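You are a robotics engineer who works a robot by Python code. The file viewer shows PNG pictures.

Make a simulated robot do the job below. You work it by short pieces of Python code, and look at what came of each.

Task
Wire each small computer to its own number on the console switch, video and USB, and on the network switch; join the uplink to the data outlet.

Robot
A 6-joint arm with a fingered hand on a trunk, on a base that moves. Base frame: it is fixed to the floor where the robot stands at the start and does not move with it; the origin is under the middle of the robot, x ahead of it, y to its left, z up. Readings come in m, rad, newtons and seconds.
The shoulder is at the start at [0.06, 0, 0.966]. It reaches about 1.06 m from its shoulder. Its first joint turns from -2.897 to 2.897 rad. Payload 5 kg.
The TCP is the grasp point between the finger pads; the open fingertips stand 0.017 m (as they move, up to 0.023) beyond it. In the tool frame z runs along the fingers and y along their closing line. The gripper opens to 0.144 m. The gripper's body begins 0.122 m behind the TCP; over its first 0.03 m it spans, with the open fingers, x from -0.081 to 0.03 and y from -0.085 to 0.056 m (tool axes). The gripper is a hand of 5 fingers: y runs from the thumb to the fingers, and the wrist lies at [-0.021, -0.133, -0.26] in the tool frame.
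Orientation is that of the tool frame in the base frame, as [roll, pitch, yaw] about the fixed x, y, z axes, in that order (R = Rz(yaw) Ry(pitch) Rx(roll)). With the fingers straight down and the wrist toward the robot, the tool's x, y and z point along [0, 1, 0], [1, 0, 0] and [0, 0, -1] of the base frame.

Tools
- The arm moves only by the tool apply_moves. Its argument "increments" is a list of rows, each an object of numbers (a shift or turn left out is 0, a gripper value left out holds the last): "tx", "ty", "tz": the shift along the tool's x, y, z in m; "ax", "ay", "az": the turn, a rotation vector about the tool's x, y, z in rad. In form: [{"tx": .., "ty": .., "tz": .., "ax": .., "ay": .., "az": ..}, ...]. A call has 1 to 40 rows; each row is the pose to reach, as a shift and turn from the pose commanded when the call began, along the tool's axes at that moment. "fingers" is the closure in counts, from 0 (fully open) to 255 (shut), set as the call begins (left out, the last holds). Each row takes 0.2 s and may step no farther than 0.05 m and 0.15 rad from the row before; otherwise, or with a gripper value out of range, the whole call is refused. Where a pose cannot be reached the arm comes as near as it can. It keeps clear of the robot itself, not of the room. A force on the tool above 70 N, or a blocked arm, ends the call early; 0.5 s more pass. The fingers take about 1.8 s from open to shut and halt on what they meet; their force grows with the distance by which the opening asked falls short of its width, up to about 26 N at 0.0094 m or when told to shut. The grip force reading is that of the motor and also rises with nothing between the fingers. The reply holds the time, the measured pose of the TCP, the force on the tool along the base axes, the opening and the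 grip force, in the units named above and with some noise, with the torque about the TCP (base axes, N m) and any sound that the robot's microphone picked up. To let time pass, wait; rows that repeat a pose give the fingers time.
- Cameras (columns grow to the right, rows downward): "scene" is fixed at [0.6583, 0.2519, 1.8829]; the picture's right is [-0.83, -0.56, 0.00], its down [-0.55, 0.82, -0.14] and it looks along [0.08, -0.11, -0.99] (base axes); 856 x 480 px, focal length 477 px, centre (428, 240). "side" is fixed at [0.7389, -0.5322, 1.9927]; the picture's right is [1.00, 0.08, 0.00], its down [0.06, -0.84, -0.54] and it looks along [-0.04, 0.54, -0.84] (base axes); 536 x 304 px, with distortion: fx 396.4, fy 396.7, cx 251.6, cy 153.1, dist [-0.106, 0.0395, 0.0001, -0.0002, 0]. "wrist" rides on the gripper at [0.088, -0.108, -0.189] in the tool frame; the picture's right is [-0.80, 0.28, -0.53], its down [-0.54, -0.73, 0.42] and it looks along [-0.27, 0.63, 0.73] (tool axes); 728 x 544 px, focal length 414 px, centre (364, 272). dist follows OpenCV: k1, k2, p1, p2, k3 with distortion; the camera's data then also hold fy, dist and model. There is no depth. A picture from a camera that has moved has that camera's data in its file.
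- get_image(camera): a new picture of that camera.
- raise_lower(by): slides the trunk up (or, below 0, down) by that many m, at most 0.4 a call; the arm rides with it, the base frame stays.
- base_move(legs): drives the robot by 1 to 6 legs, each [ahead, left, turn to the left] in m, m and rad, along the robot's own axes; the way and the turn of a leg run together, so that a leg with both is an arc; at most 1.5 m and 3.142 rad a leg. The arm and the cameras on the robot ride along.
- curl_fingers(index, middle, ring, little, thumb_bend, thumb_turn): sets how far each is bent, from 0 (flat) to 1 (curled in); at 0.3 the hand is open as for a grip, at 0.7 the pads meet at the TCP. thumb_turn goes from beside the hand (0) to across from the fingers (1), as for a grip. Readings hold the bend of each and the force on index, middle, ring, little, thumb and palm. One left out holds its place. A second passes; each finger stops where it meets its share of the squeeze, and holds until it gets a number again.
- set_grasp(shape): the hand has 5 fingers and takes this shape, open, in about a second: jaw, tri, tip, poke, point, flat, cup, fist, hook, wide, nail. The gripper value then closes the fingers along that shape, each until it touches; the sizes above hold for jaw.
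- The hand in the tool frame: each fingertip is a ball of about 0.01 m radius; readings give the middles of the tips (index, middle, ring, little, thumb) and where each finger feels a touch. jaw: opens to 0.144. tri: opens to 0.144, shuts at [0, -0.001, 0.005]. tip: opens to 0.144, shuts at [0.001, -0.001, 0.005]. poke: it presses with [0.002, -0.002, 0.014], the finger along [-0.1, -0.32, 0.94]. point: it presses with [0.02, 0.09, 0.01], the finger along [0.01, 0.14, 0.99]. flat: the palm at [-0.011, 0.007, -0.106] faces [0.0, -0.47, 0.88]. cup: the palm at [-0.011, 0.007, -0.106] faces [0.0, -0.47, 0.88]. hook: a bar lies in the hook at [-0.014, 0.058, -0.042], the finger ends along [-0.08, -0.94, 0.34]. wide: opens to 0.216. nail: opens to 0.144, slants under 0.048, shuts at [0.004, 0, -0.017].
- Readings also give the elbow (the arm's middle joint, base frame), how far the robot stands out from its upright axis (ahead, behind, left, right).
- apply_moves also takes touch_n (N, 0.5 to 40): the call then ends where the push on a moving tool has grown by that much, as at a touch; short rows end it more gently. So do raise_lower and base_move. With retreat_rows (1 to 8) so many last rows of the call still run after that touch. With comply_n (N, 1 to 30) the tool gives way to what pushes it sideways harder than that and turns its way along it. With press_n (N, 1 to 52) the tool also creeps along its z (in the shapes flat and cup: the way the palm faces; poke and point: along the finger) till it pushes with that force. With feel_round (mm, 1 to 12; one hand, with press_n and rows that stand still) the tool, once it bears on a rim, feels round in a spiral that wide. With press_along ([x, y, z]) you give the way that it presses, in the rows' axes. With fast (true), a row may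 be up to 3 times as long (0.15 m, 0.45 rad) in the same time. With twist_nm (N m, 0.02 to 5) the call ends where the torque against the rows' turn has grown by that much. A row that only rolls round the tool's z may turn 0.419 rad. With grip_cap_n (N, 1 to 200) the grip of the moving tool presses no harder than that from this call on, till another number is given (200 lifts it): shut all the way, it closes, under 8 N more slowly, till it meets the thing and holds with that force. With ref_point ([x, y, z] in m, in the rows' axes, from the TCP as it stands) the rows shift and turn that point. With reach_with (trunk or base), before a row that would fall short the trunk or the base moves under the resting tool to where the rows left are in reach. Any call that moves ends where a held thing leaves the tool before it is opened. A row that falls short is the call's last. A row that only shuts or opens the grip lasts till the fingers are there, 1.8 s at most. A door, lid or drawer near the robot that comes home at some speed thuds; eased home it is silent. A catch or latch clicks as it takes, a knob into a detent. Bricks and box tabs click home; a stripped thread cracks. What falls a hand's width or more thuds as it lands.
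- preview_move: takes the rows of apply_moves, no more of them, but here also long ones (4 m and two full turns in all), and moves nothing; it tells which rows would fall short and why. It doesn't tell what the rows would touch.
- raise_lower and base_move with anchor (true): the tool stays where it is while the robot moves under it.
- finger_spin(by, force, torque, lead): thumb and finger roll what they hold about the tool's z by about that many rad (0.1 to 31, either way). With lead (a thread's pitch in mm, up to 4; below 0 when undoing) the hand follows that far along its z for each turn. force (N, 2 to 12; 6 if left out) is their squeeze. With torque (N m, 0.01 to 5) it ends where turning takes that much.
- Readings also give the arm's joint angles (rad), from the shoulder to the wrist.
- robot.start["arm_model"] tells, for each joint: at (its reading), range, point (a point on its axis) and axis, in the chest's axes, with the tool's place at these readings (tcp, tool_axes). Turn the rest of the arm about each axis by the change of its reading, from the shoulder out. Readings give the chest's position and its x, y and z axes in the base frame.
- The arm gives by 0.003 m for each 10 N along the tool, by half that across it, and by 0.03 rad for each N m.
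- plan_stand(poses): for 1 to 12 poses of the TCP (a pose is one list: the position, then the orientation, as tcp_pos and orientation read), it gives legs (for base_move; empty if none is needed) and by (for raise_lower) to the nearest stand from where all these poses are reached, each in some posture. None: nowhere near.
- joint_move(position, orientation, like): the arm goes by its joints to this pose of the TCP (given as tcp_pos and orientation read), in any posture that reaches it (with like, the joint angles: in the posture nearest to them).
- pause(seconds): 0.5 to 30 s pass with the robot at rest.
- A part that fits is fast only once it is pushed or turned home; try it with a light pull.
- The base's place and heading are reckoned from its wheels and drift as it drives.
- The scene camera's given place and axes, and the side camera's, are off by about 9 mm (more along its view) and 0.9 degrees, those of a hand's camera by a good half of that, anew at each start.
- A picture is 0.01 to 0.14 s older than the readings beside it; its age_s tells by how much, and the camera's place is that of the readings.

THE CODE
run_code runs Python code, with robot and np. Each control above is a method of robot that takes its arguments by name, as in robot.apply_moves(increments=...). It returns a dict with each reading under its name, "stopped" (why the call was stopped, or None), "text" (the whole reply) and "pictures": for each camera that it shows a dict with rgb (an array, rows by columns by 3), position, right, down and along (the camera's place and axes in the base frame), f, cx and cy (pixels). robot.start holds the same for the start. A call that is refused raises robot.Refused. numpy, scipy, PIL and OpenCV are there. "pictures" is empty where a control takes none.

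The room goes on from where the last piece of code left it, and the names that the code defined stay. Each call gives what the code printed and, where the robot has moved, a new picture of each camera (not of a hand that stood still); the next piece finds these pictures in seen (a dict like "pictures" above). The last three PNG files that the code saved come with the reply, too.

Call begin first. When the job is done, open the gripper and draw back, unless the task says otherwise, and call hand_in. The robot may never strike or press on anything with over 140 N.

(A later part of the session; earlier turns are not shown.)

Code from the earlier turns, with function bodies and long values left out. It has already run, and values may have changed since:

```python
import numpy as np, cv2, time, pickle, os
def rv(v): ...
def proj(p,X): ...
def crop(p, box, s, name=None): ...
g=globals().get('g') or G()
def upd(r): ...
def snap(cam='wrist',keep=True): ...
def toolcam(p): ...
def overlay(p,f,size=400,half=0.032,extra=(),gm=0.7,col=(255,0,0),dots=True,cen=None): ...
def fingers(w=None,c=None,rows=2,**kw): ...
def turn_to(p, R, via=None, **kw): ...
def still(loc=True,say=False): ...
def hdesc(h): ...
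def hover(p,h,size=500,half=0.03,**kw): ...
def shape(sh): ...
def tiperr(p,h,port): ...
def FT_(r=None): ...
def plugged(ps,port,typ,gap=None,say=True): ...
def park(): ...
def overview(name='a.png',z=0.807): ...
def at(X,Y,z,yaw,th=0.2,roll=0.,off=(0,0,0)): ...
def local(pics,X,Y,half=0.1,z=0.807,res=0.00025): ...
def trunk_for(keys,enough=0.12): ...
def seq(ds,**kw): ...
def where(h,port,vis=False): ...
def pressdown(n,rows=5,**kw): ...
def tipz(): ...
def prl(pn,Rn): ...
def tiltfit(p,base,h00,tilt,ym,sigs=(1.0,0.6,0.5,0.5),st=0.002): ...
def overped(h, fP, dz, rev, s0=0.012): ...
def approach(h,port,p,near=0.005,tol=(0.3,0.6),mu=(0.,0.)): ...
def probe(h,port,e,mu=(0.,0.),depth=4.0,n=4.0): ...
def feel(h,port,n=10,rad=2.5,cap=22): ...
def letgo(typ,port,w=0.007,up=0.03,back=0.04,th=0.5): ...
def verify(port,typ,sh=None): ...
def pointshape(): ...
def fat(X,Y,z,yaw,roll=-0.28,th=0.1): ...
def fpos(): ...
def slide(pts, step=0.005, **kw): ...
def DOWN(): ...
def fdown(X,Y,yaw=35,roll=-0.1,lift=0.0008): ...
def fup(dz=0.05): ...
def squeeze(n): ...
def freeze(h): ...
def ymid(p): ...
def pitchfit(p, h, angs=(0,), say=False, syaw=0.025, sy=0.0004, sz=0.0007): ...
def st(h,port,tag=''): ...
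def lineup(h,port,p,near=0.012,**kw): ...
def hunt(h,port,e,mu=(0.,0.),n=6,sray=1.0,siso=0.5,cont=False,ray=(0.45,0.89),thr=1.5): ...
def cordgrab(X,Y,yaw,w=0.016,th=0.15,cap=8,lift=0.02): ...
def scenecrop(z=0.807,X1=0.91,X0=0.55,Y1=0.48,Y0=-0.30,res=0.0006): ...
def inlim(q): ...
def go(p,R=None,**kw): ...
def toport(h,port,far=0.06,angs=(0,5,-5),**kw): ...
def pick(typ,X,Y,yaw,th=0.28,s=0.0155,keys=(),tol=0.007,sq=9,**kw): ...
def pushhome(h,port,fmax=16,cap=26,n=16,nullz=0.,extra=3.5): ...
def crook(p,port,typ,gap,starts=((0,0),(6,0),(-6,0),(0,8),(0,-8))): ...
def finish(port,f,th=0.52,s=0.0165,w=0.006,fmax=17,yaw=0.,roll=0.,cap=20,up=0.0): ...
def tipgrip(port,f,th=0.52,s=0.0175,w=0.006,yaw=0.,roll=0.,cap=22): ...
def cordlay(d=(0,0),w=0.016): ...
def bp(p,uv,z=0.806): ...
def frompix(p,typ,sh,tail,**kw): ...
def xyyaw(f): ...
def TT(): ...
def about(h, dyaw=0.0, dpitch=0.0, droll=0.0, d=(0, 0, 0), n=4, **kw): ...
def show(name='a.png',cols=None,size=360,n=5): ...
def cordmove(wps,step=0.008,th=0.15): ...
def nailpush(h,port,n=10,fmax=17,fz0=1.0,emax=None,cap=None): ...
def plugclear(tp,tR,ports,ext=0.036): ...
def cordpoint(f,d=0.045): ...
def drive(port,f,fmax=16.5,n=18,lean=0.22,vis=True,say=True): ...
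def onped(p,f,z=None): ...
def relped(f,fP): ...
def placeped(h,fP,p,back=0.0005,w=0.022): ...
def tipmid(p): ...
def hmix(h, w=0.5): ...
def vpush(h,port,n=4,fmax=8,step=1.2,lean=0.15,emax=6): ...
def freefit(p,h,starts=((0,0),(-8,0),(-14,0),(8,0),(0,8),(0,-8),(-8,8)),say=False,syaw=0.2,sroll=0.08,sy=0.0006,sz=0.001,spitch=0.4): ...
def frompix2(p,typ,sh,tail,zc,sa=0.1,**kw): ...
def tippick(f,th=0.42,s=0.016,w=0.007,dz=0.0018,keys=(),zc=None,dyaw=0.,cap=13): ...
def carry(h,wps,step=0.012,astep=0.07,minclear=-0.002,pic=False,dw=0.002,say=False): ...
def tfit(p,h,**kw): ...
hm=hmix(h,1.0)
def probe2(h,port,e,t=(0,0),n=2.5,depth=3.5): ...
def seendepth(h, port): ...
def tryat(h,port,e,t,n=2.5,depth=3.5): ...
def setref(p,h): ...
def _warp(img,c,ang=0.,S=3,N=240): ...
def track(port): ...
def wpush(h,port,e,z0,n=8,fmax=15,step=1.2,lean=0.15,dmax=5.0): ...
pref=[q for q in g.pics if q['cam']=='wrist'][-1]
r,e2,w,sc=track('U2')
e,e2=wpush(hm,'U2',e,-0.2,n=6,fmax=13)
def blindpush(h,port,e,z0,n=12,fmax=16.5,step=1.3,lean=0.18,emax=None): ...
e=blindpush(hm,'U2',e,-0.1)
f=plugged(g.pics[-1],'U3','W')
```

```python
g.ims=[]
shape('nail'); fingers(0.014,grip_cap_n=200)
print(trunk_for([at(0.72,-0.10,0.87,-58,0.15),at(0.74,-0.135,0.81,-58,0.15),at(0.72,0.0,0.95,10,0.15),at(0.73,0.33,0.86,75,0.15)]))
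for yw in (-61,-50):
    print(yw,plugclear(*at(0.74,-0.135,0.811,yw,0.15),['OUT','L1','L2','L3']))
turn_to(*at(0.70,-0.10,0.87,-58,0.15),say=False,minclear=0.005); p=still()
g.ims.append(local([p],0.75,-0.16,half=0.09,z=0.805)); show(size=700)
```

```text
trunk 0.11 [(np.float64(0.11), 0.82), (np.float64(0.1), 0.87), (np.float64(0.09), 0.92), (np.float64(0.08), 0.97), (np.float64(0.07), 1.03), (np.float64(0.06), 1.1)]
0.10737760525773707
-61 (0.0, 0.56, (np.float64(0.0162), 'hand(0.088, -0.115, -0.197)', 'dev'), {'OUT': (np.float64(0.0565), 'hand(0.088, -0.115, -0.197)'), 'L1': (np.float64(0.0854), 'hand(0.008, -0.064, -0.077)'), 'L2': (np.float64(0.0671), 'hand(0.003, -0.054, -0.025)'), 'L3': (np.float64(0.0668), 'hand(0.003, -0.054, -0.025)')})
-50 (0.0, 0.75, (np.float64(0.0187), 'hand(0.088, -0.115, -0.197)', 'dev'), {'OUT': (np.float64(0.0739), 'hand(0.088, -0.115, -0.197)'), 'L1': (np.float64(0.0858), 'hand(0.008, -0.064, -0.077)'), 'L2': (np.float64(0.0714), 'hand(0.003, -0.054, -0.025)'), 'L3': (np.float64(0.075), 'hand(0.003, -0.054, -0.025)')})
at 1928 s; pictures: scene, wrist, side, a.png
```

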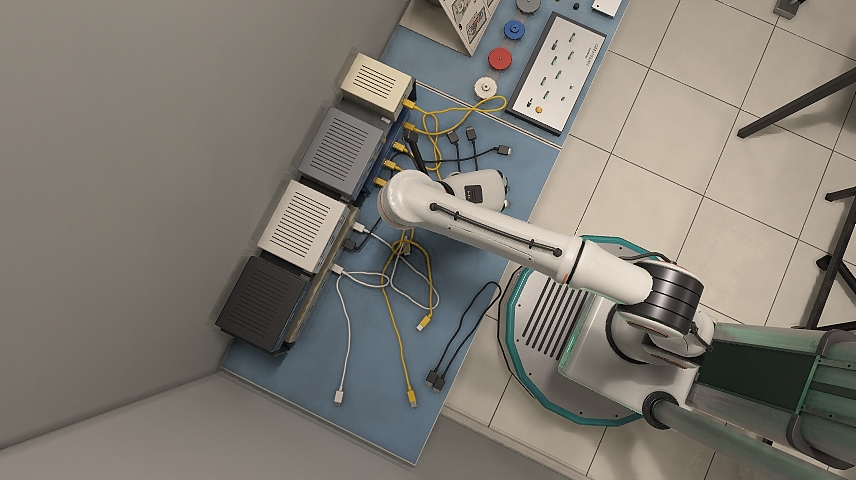

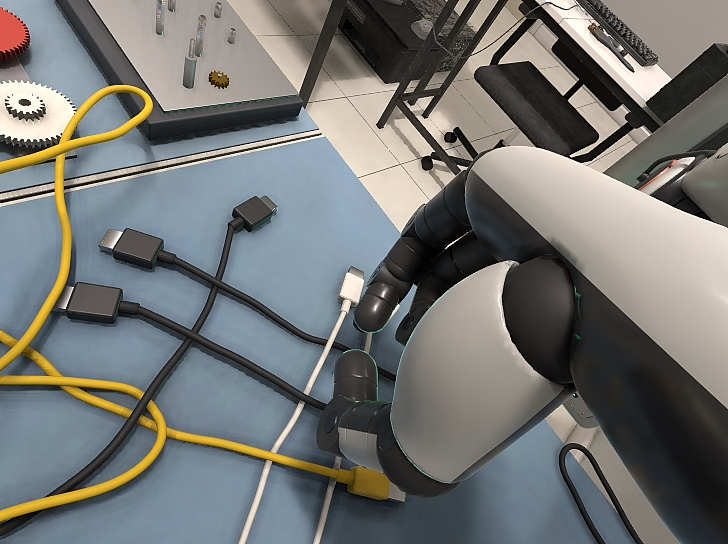

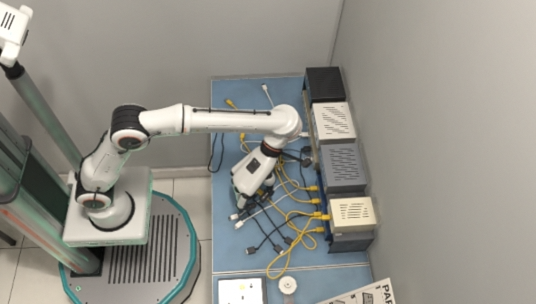

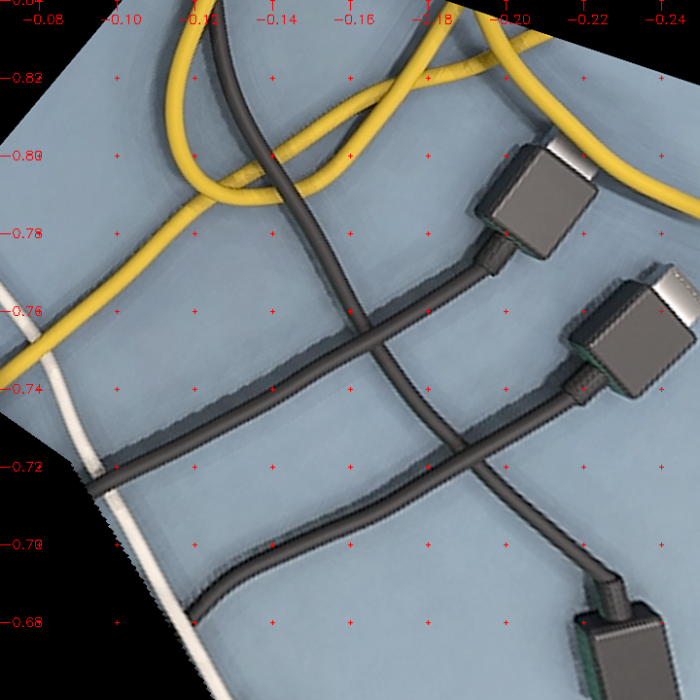

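```python
g.ims=[]
cordgrab(0.7372,-0.137,-62,w=0.014,lift=0.02)
cordmove([(0.738,-0.142,0.87,-58),(0.73,-0.135,0.925,-45)])
show(n=5,size=340)
```

```text
down t 1934.8 ballz [ 9.  12.2] touch-tip [None, [-5.3, 7.8, 11.5]] ff 0.0 2.5 F [0.6 0.4 2.4] w 0.0146
shut t 1936.9 ballz [ 9.2 11.7] touch-tip [None, [-5.2, 8.9, 10.7]] ff 0.3 2.1 F [0.5 0.5 3. ] w 0.0
up t 1938.5 ballz [25.7 28. ] touch-tip [None, None] ff 0.0 0.1 F [ 0.3 -0.   1.1] w 0.0
(0.738, -0.142, 0.87, -58) [ 0.6  0.2 -0.4] 0.0 0.0
(0.73, -0.135, 0.925, -45) [ 0.3 -0.9  0. ] 0.0 0.0
at 1942 s; pictures: scene, wrist, side, a.png
```

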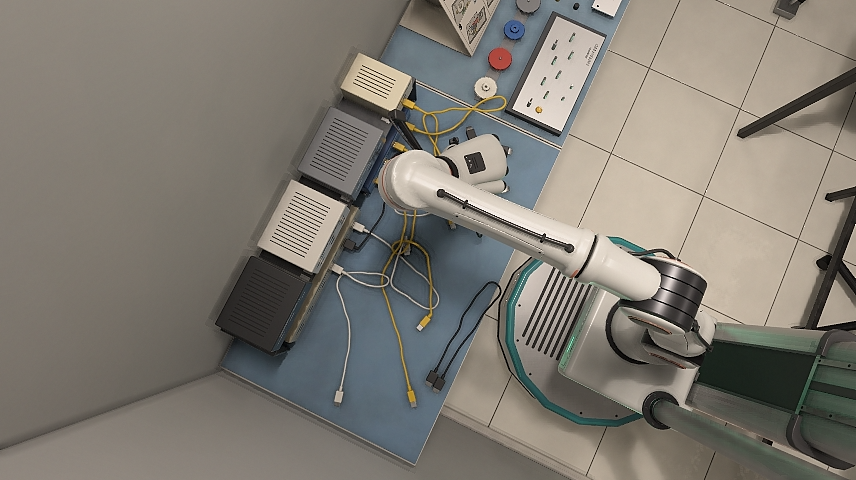

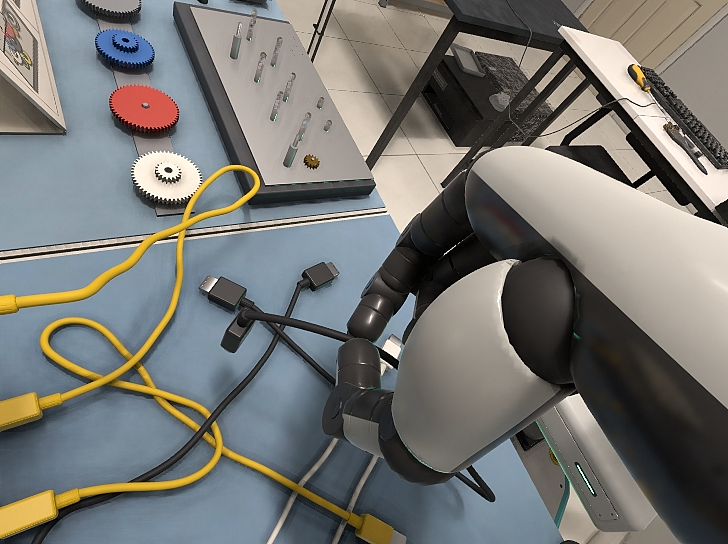

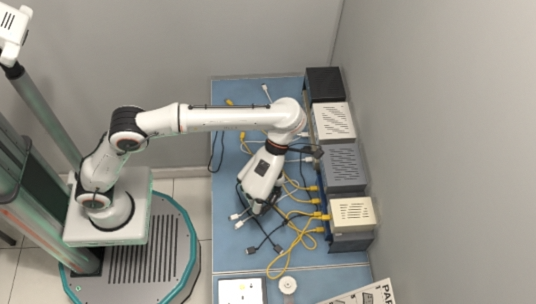

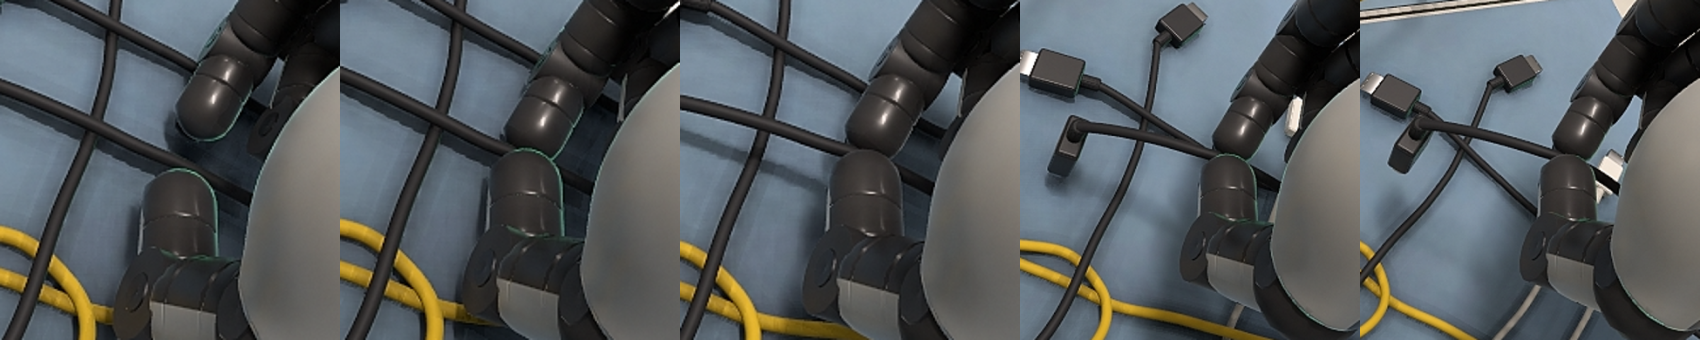

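```python
g.ims=[]
cordmove([(0.70,-0.06,0.915,-10),(0.685,0.04,0.91,40),(0.69,0.14,0.90,70),(0.705,0.22,0.885,76)],step=0.012)
show(n=4,size=340)
```

```text
(0.7, -0.06, 0.915, -10) [ 0.2  0.6 -0.6] 0.0 0.0
(0.685, 0.04, 0.91, 40) [-0.4 -0.4  0. ] 0.0 0.0
(0.69, 0.14, 0.9, 70) [-0.  -0.2  0.1] 0.0 0.0
(0.705, 0.22, 0.885, 76) [ 0.1 -0.7  0. ] 0.0 0.0
at 1954 s; pictures: scene, wrist, side, a.png
```

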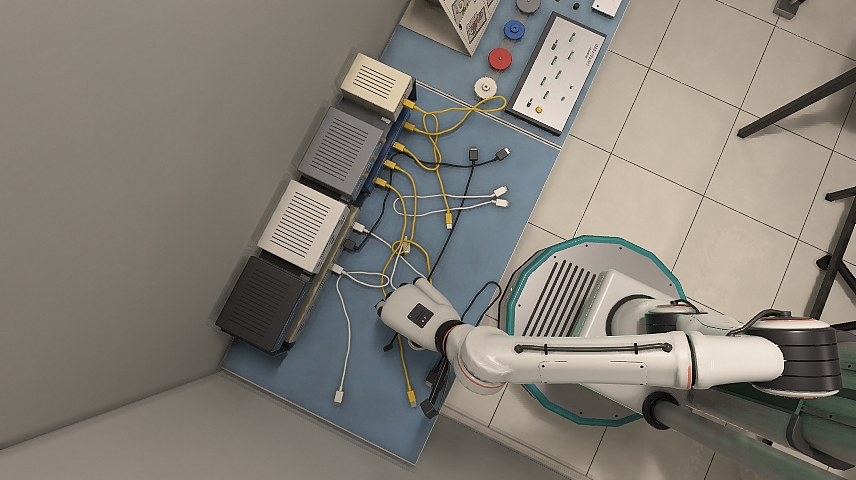

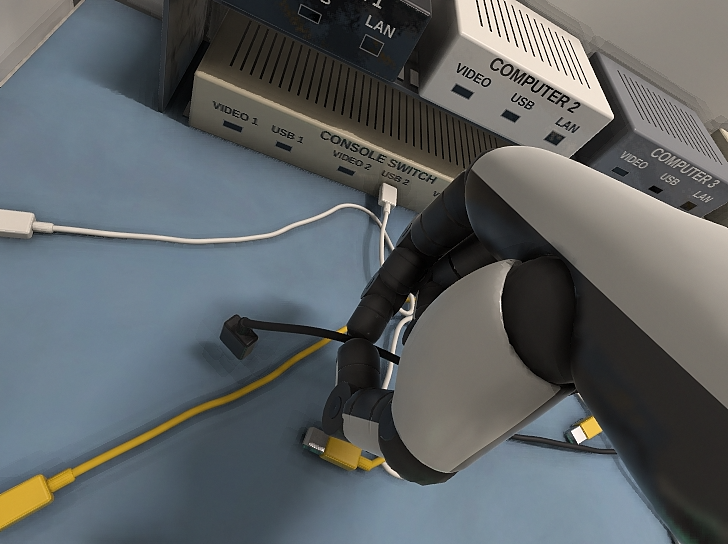

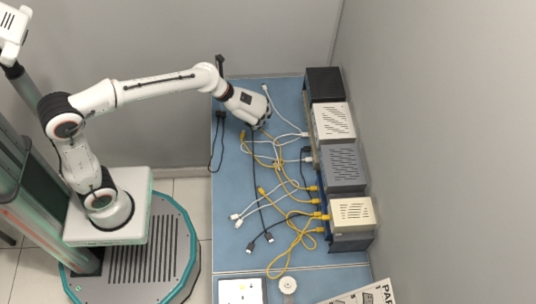

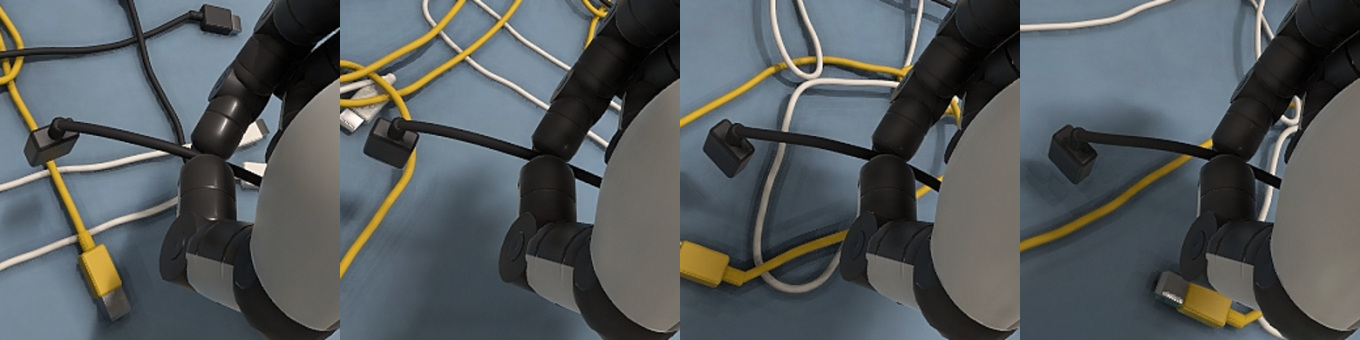

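```python
g.ims=[]
cordmove([(0.729,0.255,0.882,76)],step=0.006)
upd(robot.pause(seconds=1.0)); p=snap(keep=False); g.ims.append(crop(p,(180,260,400,420),2))
u=np.array([np.cos(np.radians(112)),np.sin(np.radians(112))]); c0=np.array([0.729,0.255])
cordmove([(*c0,0.866,76),(*(c0-u*0.010),0.855,76),(*(c0-u*0.024),0.842,76),(*(c0-u*0.038),0.826,76)],step=0.003)
show(n=6,size=300)
```

```text
(0.729, 0.255, 0.882, 76) [ 0.3 -1.1 -0.5] 0.0 0.0
(np.float64(0.729), np.float64(0.255), 0.866, 76) [ 0.6 -0.4  0.1] 0.1 0.0
(np.float64(0.7327460659341591), np.float64(0.24572816145433213), 0.855, 76) [ 0.4  0.  -0.6] 0.0 0.0
(np.float64(0.7379905582419819), np.float64(0.23274758749039712), 0.842, 76) [-0.  -0.2 -0.6] 0.0 0.0
(np.float64(0.7432350505498047), np.float64(0.21976701352646208), 0.826, 76) [ 0.1 -0.8  0.5] 0.0 0.0
at 1964 s; pictures: scene, wrist, side, a.png
```

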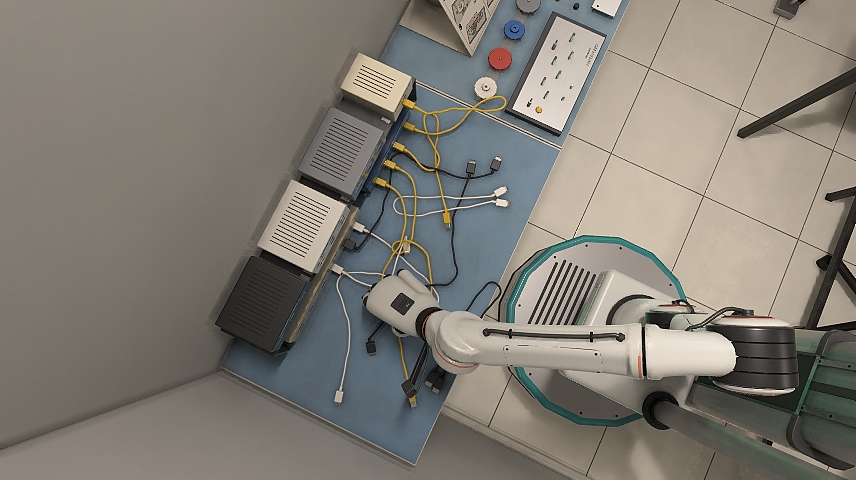

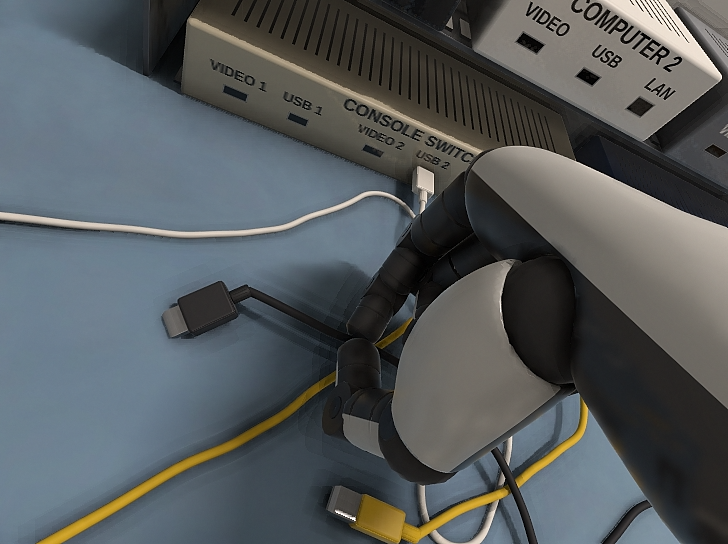

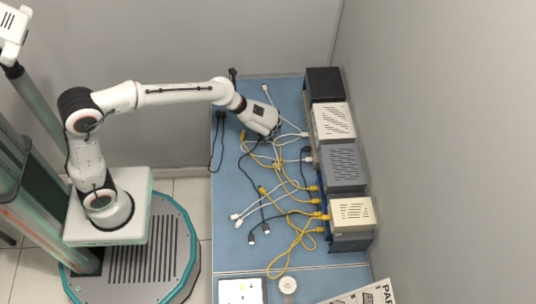

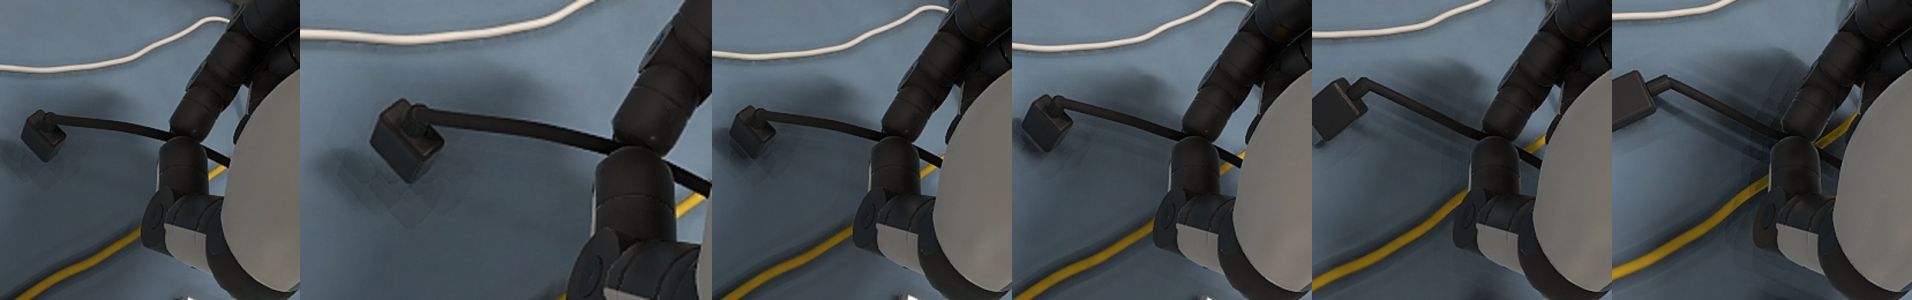

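```python
g.ims=[]
go(g.p+[0,0,-0.007],step=0.003,minclear=-0.01,say=False); fingers(0.016,rows=3,grip_cap_n=200); go(g.p+[0,0,0.035],step=0.006,minclear=-0.02,say=False)
turn_to(*at(0.755,0.275,0.855,105,0.25),say=False,minclear=0.005); p=still()
g.ims.append(local([p],0.75,0.30,half=0.08,z=0.807)); show(size=600)
```

```text
at 1970 s; pictures: scene, wrist, side, a.png
```

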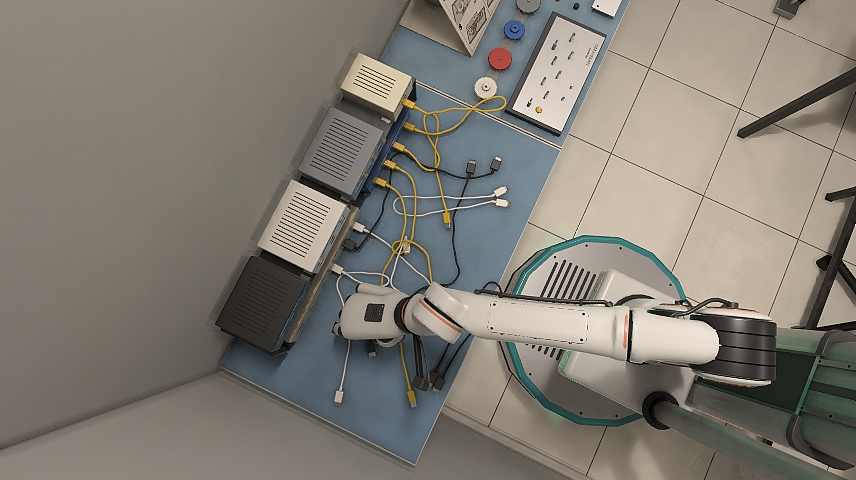

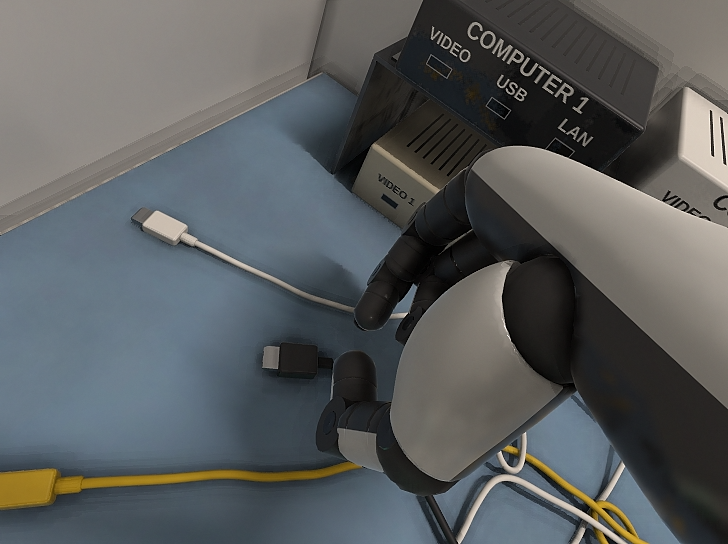

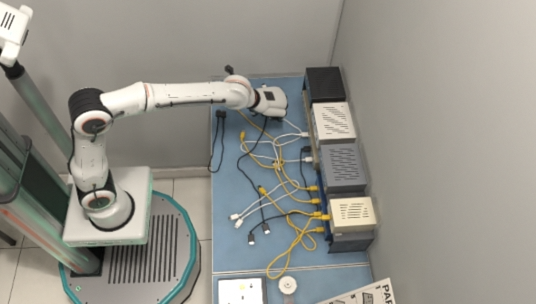

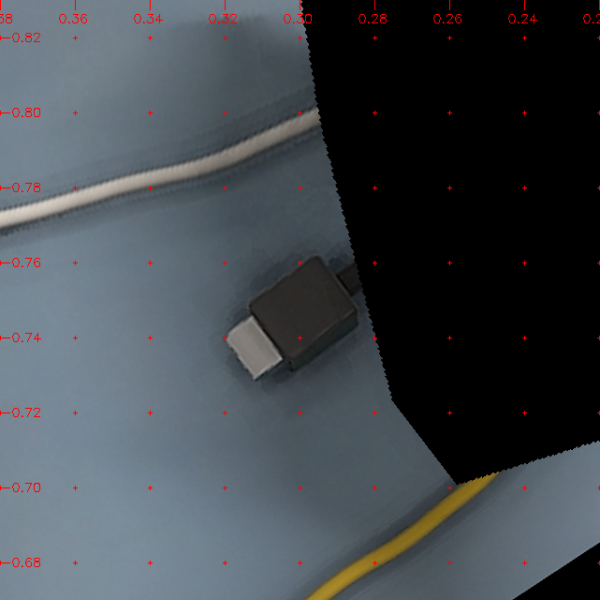

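```python
g.ims=[]
f=frompix(p,'K',(281,358),(333,362)); X,Y,yw=xyyaw(f)
keys=[at(0.74,0.27,0.87,60,0.4),at(0.80,0.22,0.86,0,0.4),at(0.88,0.222,0.824,0,0.4)]
h=pick('K',X,Y,yw,th=0.40,s=0.0165,keys=keys,roll=-0.04)
show(n=4)
```

```text
K pos [0.7398 0.3086 0.8059] yaw/pitch/roll [125.8  -0.    0.2] n 1 rms 0.05 sd [0.16 0.13 0.29] moved 0.0017 0.01
trunk 0.29
hover K pos [0.7396 0.3086 0.8059] yaw/pitch/roll [125.6   0.2   0. ] n 1 rms 0.11 sd [0.2 0.2 0.3] moved 0.0002 0.01 edge 58 loc (6, 0.3, array([-0.2,  0.4, -0.4, -0.4,  0.3,  0.3])) w 0.0242
down t 1980.1 ballz [11.5 11.5] touch-tip [None, [-6.7, -3.7, 10.0]] ff 0.0 4.0 F [ 0.4 -0.1  2.5] w 0.0283 [0.0, 0.0, 0.0, 0.0, 4.0, 0.0]
height fix -0.0015
open  K tilt 23.4 yaw -1.4 roll 2.1 pinch(mm) [-16.8  -1.9   5.7] tip [24.8 -2.7 -1.5] rms 0.08 sd [0.18 0.19 0.3  1.23 1.28 0.9 ]
shut  K tilt 22.0 yaw -2.9 roll 2.4 pinch(mm) [-17.7  -1.6   5.7] tip [26.  -3.2 -1.8] rms 0.12 sd [0.28 0.33 0.42 1.65 1.37 0.9 ] 
 t 1982.8 ballz [ 9.9 12. ] touch-tip [[-1.9, -7.2, 0.0], [-3.0, 5.6, 5.9]] ff 8.4 10.5 F [-0.2 -0.7  2.7] w 0.0145
held  K tilt 26.0 yaw -3.1 roll 3.0 pinch(mm) [-18.   -1.2   6.2] tip [25.  -3.   0.4] rms 0.12 sd [0.33 0.44 0.64 1.64 1.56 0.92] ff 4.3 4.1 w 0.0134
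t 1984.5 ballz [19.8 20.6] touch-tip [[-1.3, -7.9, 1.1], [-1.7, 7.9, 3.0]] ff 4.3 4.1 F [-0.2 -0.1 -0.1] w 0.0134
cap 21.4 t 1985.3 ballz [19.6 20.5] touch-tip [[-1.1, -8.1, 1.0], [-2.2, 8.0, 3.8]] ff 9.1 8.8 F [ 0.2 -0.1 -0.2] w 0.0118
held  K tilt 23.9 yaw -2.5 roll 2.8 pinch(mm) [-17.1  -1.7   6.7] tip [24.6 -3.1 -0.4] rms 0.08 sd [0.28 0.41 0.6  1.68 1.52 0.92] ff 9.1 8.7 w 0.0118
at 1986 s; pictures: scene, wrist, side, a.png
```

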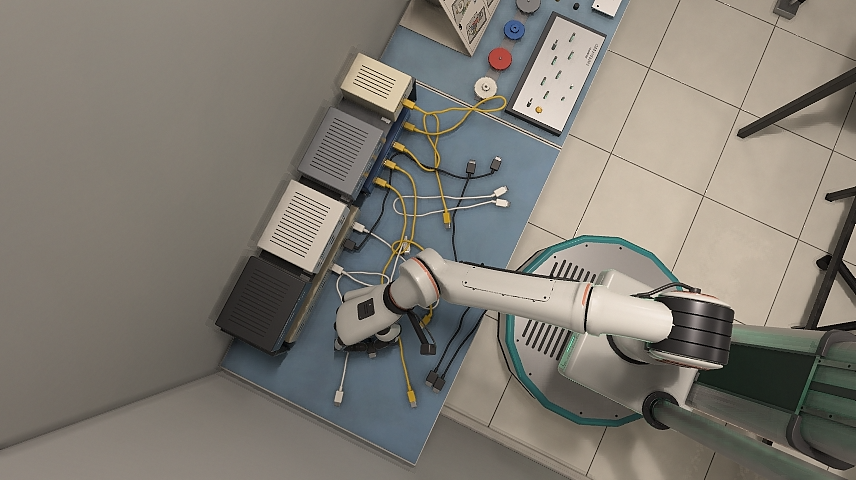

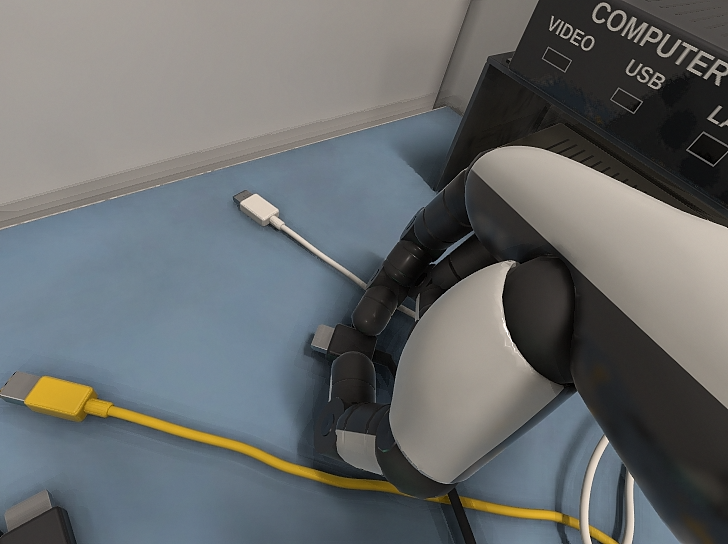

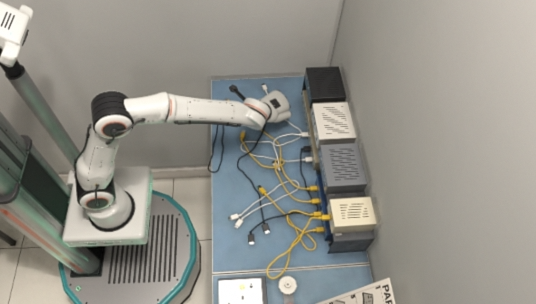

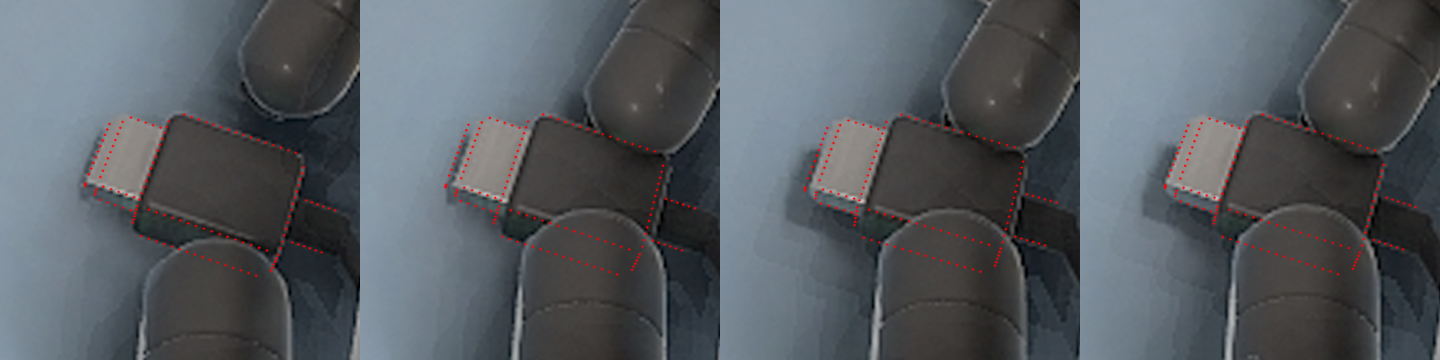

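```python
g.ims=[]
h=carry(h,[(0.735,0.30,0.85,110),(0.745,0.26,0.865,55),(0.79,0.225,0.86,0)])
assert not g.lost
h=toport(h,'V2',far=0.05)
h=lineup(hmix(h),'V2',g.lastp,near=0.014); print(tipz())
hm=hmix(h); print(hdesc(hm)[:90])
e=approach(hm,'V2',g.lastp,near=0.005); print(tipz()); setref(g.lastp,hm); g.ims.append(hover(g.lastp,hm))
def tryat(h,port,e,t,n=2.5,depth=3.5):
    if e[0]>-1.5:
        d=(np.array(t)-e[1:])*0.85; b=-2.5-e[0]+min(0,FT_()[0])*0.3; seq([(b,0,0),(b,0,0),(b,*d),(b,*d),(b,*d)]); e,_,_=where(h,port)
    e=probe2(h,port,e,t,n,depth)
    for k in range(3):
        if FT_()[0]<-2.8 or e[0]>4: break
        seq([(1.1,*np.clip((np.array(t)-e[1:])*0.4,-0.4,0.4))]*4); e=st(h,port,'  on')
    r,e2,w,sc=track(port); print('     seen',e2.round(1),'turn %.1f match %.2f'%(w,sc),TT().round(2)); g.ims.append(hover(g.lastp,r,size=400)); return e,e2
g.snap=False
e,e2=tryat(hm,'V2',e,(0,0)); print(tipz())
show(n=4)
```

```text
[0.79, 0.225, 0.86, 0.0] t 1993.9 ballz [65.6 66.7] touch-tip [[-2.6, -6.5, 4.3], [-3.2, 6.9, 7.6]] ff 17.1 16.7 F [ 0.4 -0.8 -0.6] w 0.0108
  far  K tilt 24.7 yaw -2.1 roll 3.3 pinch(mm) [-16.8  -1.7   7.2] tip [23.9 -3.1  0.3] rms 0.30 sd [0 [-51.9  -1.3  -1.6] [-0.3  0.8  0.5] (14, 0.88, array([-0.6, -0.4, -0.5, -1. ,  1. ,  0.2]))
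  line K tilt 25.2 yaw -1.9 roll 3.2 pinch(mm) [-16.8  -1.6   7.3] tip [23.7 -2.9  0.6] rms 0.31 sd [0 [-13.4  -0.1   0.1] [-0.2  0.8  0.2] (20, 1.67, array([-0.6, -0.2, -0.2,  0.9, -2.3,  0.8]))
t 1999.3 ballz [25.4 26.2] touch-tip [[-0.9, -6.7, 2.9], [-1.7, 7.4, 4.2]] ff 8.6 8.1 F [-0.2  0.1 -0.2] w 0.0113
K tilt 24.5 yaw -2.2 roll 3.0 pinch(mm) [-16.7  -1.8   7.1] tip [23.9 -3.2  0.1] rms 0.31 
  near [-5.4  0.2  0.2] [ 0.1  0.1 -0. ] (15, 1.41, array([-0.1, -0.2, -0.1,  1.3, -1.8, -0.1]))
t 2001.1 ballz [26.4 26.5] touch-tip [[-0.9, -6.8, 3.1], [-2.1, 6.0, 4.6]] ff 8.7 8.2 F [ 0.1 -0.2 -0.3] w 0.0114
  try (0, 0) stop [-0.2 -0.2  0.2] F [-1.9  0.1  0.8] Ty -0.05 ff 11.2 w 0.0107 
    on [ 0.3 -0.1  0.2] F [-0.7  0.2  0.8] Ty -0.00 ff 9.9 w 0.0106 
    on [ 1.1 -0.1 -0.1] F [-4.1 -0.3  1.4] Ty -0.06 ff 20.8 w 0.0105 
     seen [ 0.7  0.5 -0.5] turn -1.0 match 0.91 [ 0.   -0.06 -0.04]
t 2007.3 ballz [24.7 25.8] touch-tip [[-5.3, -5.7, 7.1], [-4.0, 6.7, 11.0]] ff 20.8 21.0 F [-4.1 -0.3  1.4] w 0.0105
at 2007 s; pictures: scene, wrist, side, a.png
```

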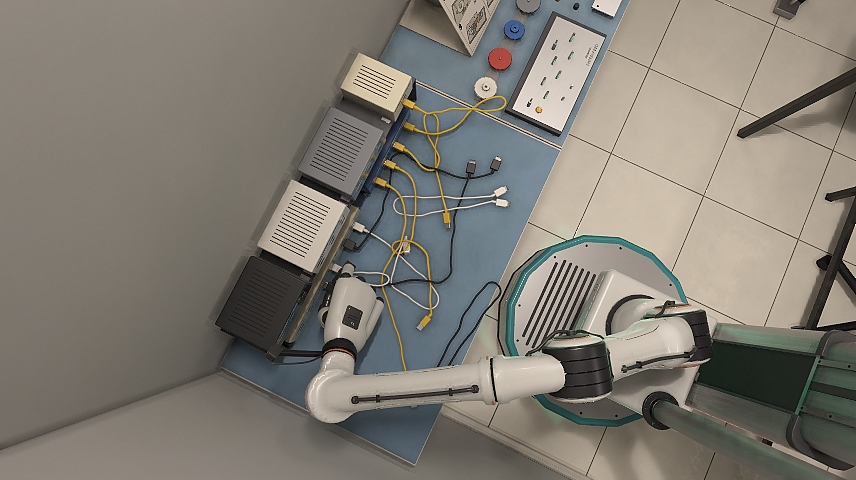

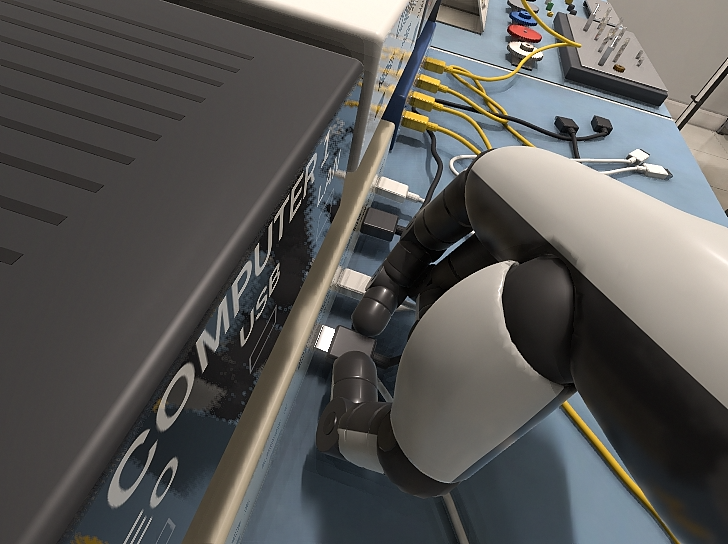

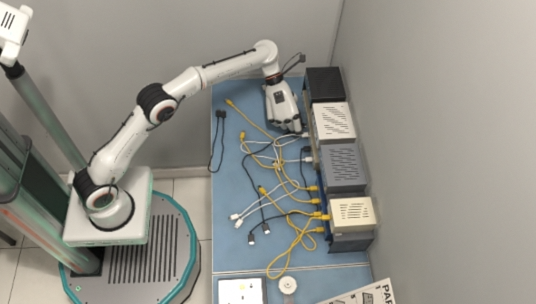

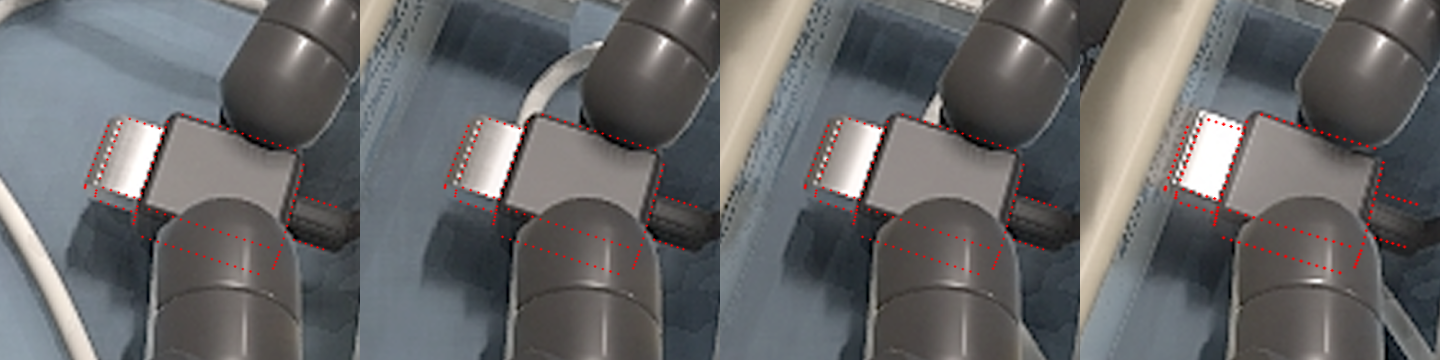

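```python
g.ims=[]
fingers(c=255,rows=3,grip_cap_n=12); g.cap=12; e=st(hm,'V2','eased'); print(tipz())
p=g.lastp; h2=freefit(p,hm,starts=((0,0),(0,6),(0,12),(3,6)),say=True,syaw=0.05,sroll=0.04,sz=0.0015); print(*[x.round(1) for x in tiperr(p,h2,'V2')])
g.ims=[hover(p,h2,half=0.028),hover(p,h2,half=0.028,dots=False)]; show(size=560)
```

```text
eased [ 0.9 -0.  -0.2] F [-4.2 -0.4  1.3] Ty -0.03 ff 13.4 w 0.0105 
t 2008.3 ballz [24.6 23.8] touch-tip [[-3.4, -4.8, 6.6], [-4.3, 7.0, 7.7]] ff 13.4 13.4 F [-4.2 -0.4  1.3] w 0.0105
    (0, 0) K tilt 17.7 yaw -1.4 roll 1.8 pinch(mm) [-16.1  -1.6  10.3] tip [24.2 -2.5  0.5] r rms 0.26 edge 24 q -3.4
    (0, 6) K tilt 13.6 yaw -1.6 roll 5.3 pinch(mm) [-15.7  -1.5  10.1] tip [25.1 -3.1 -1.5] r rms 0.31 edge 28 q -5.0
    (0, 12) K tilt 9.7 yaw -1.5 roll 4.7 pinch(mm) [-15.3  -1.5  10. ] tip [25.7 -2.9 -3.2] rm rms 0.33 edge 24 q -11.4
    (3, 6) K tilt 16.2 yaw -1.9 roll 2.2 pinch(mm) [-15.9  -1.6  10.4] tip [24.5 -2.8 -0.1] r rms 0.26 edge 26 q -2.3
[ 1.4 -0.4  0.2] [ 0.2 -8.3 -1.3]
at 2008 s; pictures: scene, wrist, side, a.png
```

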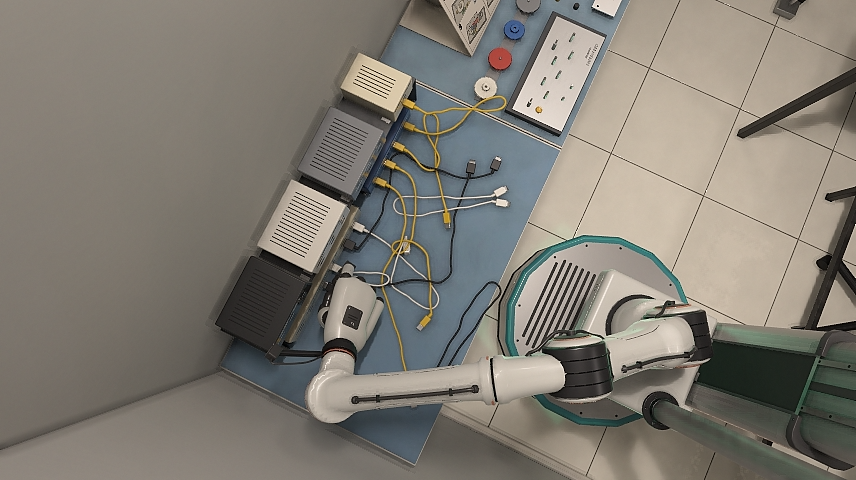

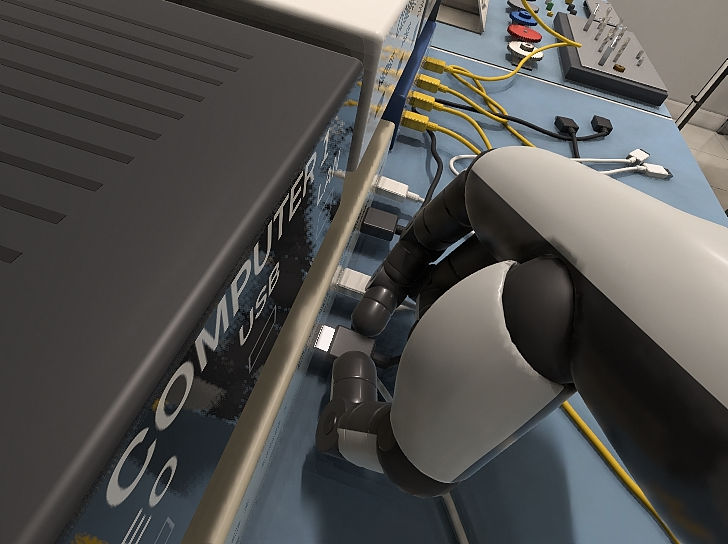

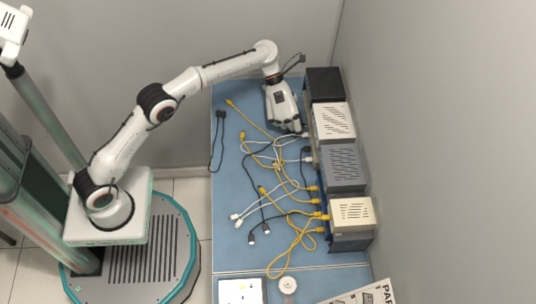

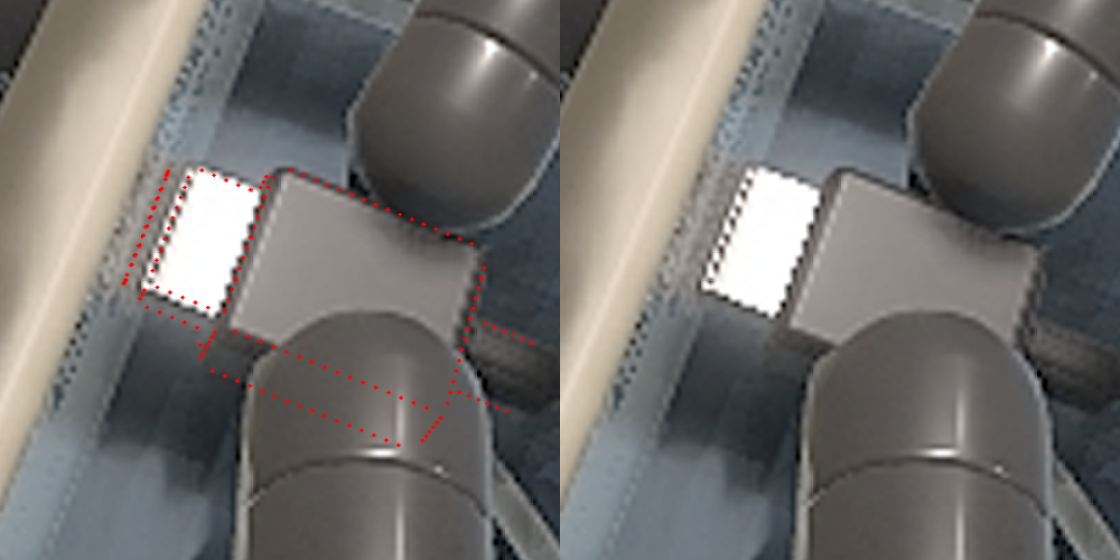

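```python
g.ims=[]
def kfit(h2,port):
    p=g.lastp; hh=dict(h2); hh['h0']=dict(h2,h0=None); hh['h0'].pop('h0'); hh['h0']['m']=(p['tips'][0]+p['tips'][4])/2+[0,0.0006,0]
    r=freefit(p,hh,starts=((0,0),(0,-5),(0,4)),syaw=0.05,sroll=0.05,sz=0.0012); e,a=tiperr(p,r,port); print('       seen',e.round(1),a.round(1),hdesc(r)[:62],'rms %.2f'%r['rms']); return r,e,a
for k in range(2):
    seq([(0.3,0,1.6)]*4); e=st(hm,'V2','raise'); h2,e2,a2=kfit(h2,'V2')
g.ims.append(hover(g.lastp,h2)); print(tipz())
show(size=450)
```

```text
raise [0.9 0.  0.2] F [-4.6 -1.1  0.1] Ty -0.05 ff 11.6 w 0.0105 
       seen [ 1.3 -0.5  0.2] [  1.  -10.7  -3.4] K tilt 13.6 yaw -2.5 roll 0.3 pinch(mm) [-15.4  -1.5  11.9] ti rms 0.26
  raise [0.9 0.2 2. ] F [-4.2 -0.2 -0.8] Ty -0.02 ff 10.9 w 0.0101 
       seen [ 1.4 -0.6  0. ] [ 1.2 -8.8 -4.4] K tilt 15.4 yaw -2.8 roll -0.8 pinch(mm) [-15.5  -1.4  13. ] t rms 0.32
t 2010.1 ballz [26.2 25.5] touch-tip [[-4.7, -7.6, 7.3], [-4.8, 6.9, 8.6]] ff 10.9 11.0 F [-4.2 -0.2 -0.8] w 0.0101
at 2010 s; pictures: scene, wrist, side, a.png
```

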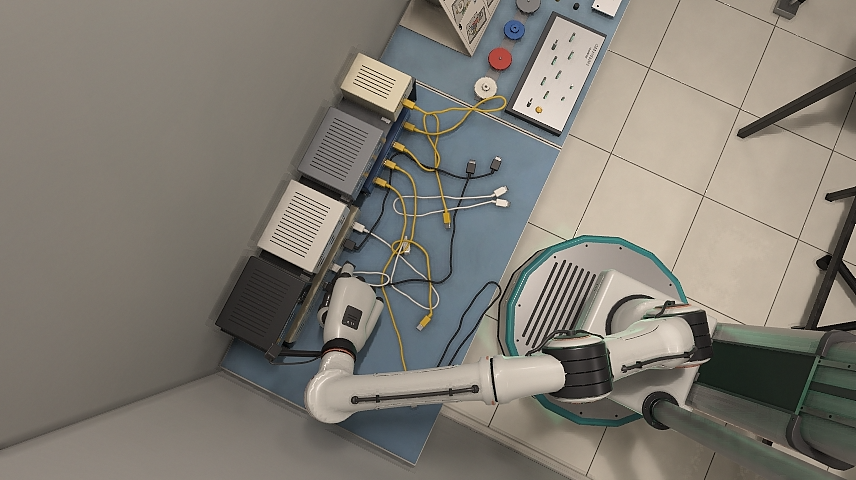

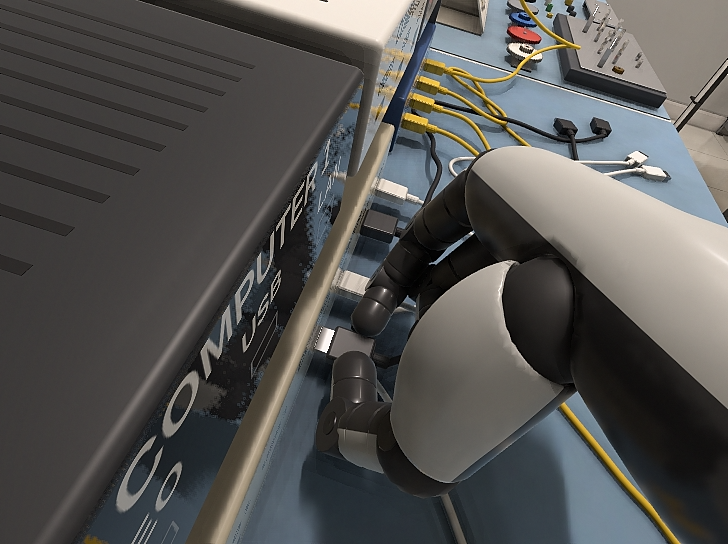

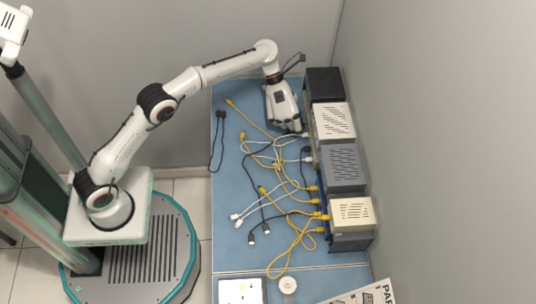

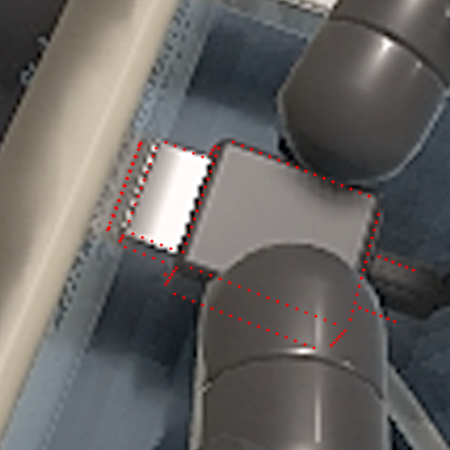

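```python
g.ims=[]
fingers(c=255,rows=2,grip_cap_n=17); g.cap=17
for k in range(5):
    F=FT_(); seq([(1.1,np.clip(F[1]*0.3,-0.4,0.4),np.clip((2.3-e[2])*0.5,-0.4,0.4))]*4); e=st(hm,'V2','push')
    r,e2,w,sc=track('V2'); print('       seen',e2.round(1),'turn %.1f match %.2f'%(w,sc),tipz()[22:90]); g.ims.append(hover(g.lastp,hm,size=400,dots=False))
    if FT_()[0]<-10.5 or e2[0]>4.5 or g.r['width']<0.0085 or abs(w)>8: break
show(size=340)
```

```text
push [1.5 0.1 2.5] F [-7.1 -0.7  0.3] Ty -0.02 ff 15.0 w 0.0101 
       seen [1.2 1.3 1.7] turn -2.0 match 0.90 6.6] touch-tip [[-6.2, -6.3, 6.5], [-5.2, 8.2, 8.5]] ff 15.0 15.5 F 
  push [2.4 0.1 2. ] F [-7.7 -0.8  0.2] Ty -0.03 ff 15.1 w 0.0101 
       seen [1.4 1.4 1.1] turn -2.0 match 0.88 7.2] touch-tip [[-6.1, -6.7, 5.8], [-4.8, 8.6, 9.2]] ff 15.1 15.5 F 
  push [ 3.7 -0.1  2. ] F [-8.  -1.   0.6] Ty -0.04 ff 16.1 w 0.0102 
       seen [1.4 1.1 1.3] turn -1.0 match 0.82 8.5] touch-tip [[-5.3, -6.1, 7.1], [-5.2, 8.2, 9.6]] ff 16.1 15.1 F 
  push [ 5.4 -0.6  2.6] F [-6.7 -0.2  0.4] Ty -0.06 ff 14.8 w 0.0099 
       seen [1.6 1.2 1.4] turn -3.0 match 0.77 8.4] touch-tip [[-5.5, -6.0, 6.7], [-4.1, 6.9, 9.5]] ff 14.8 14.8 F 
  push [ 7.1 -0.5  3.1] F [-5.2  0.3 -0.1] Ty -0.00 ff 13.6 w 0.0099 
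       seen [1.8 1.2 2.1] turn 0.0 match 0.70 7. ] touch-tip [[-5.2, -5.4, 8.7], [-4.8, 6.7, 11.1]] ff 13.6 13.9 F
at 2015 s; pictures: scene, wrist, side, a.png
```

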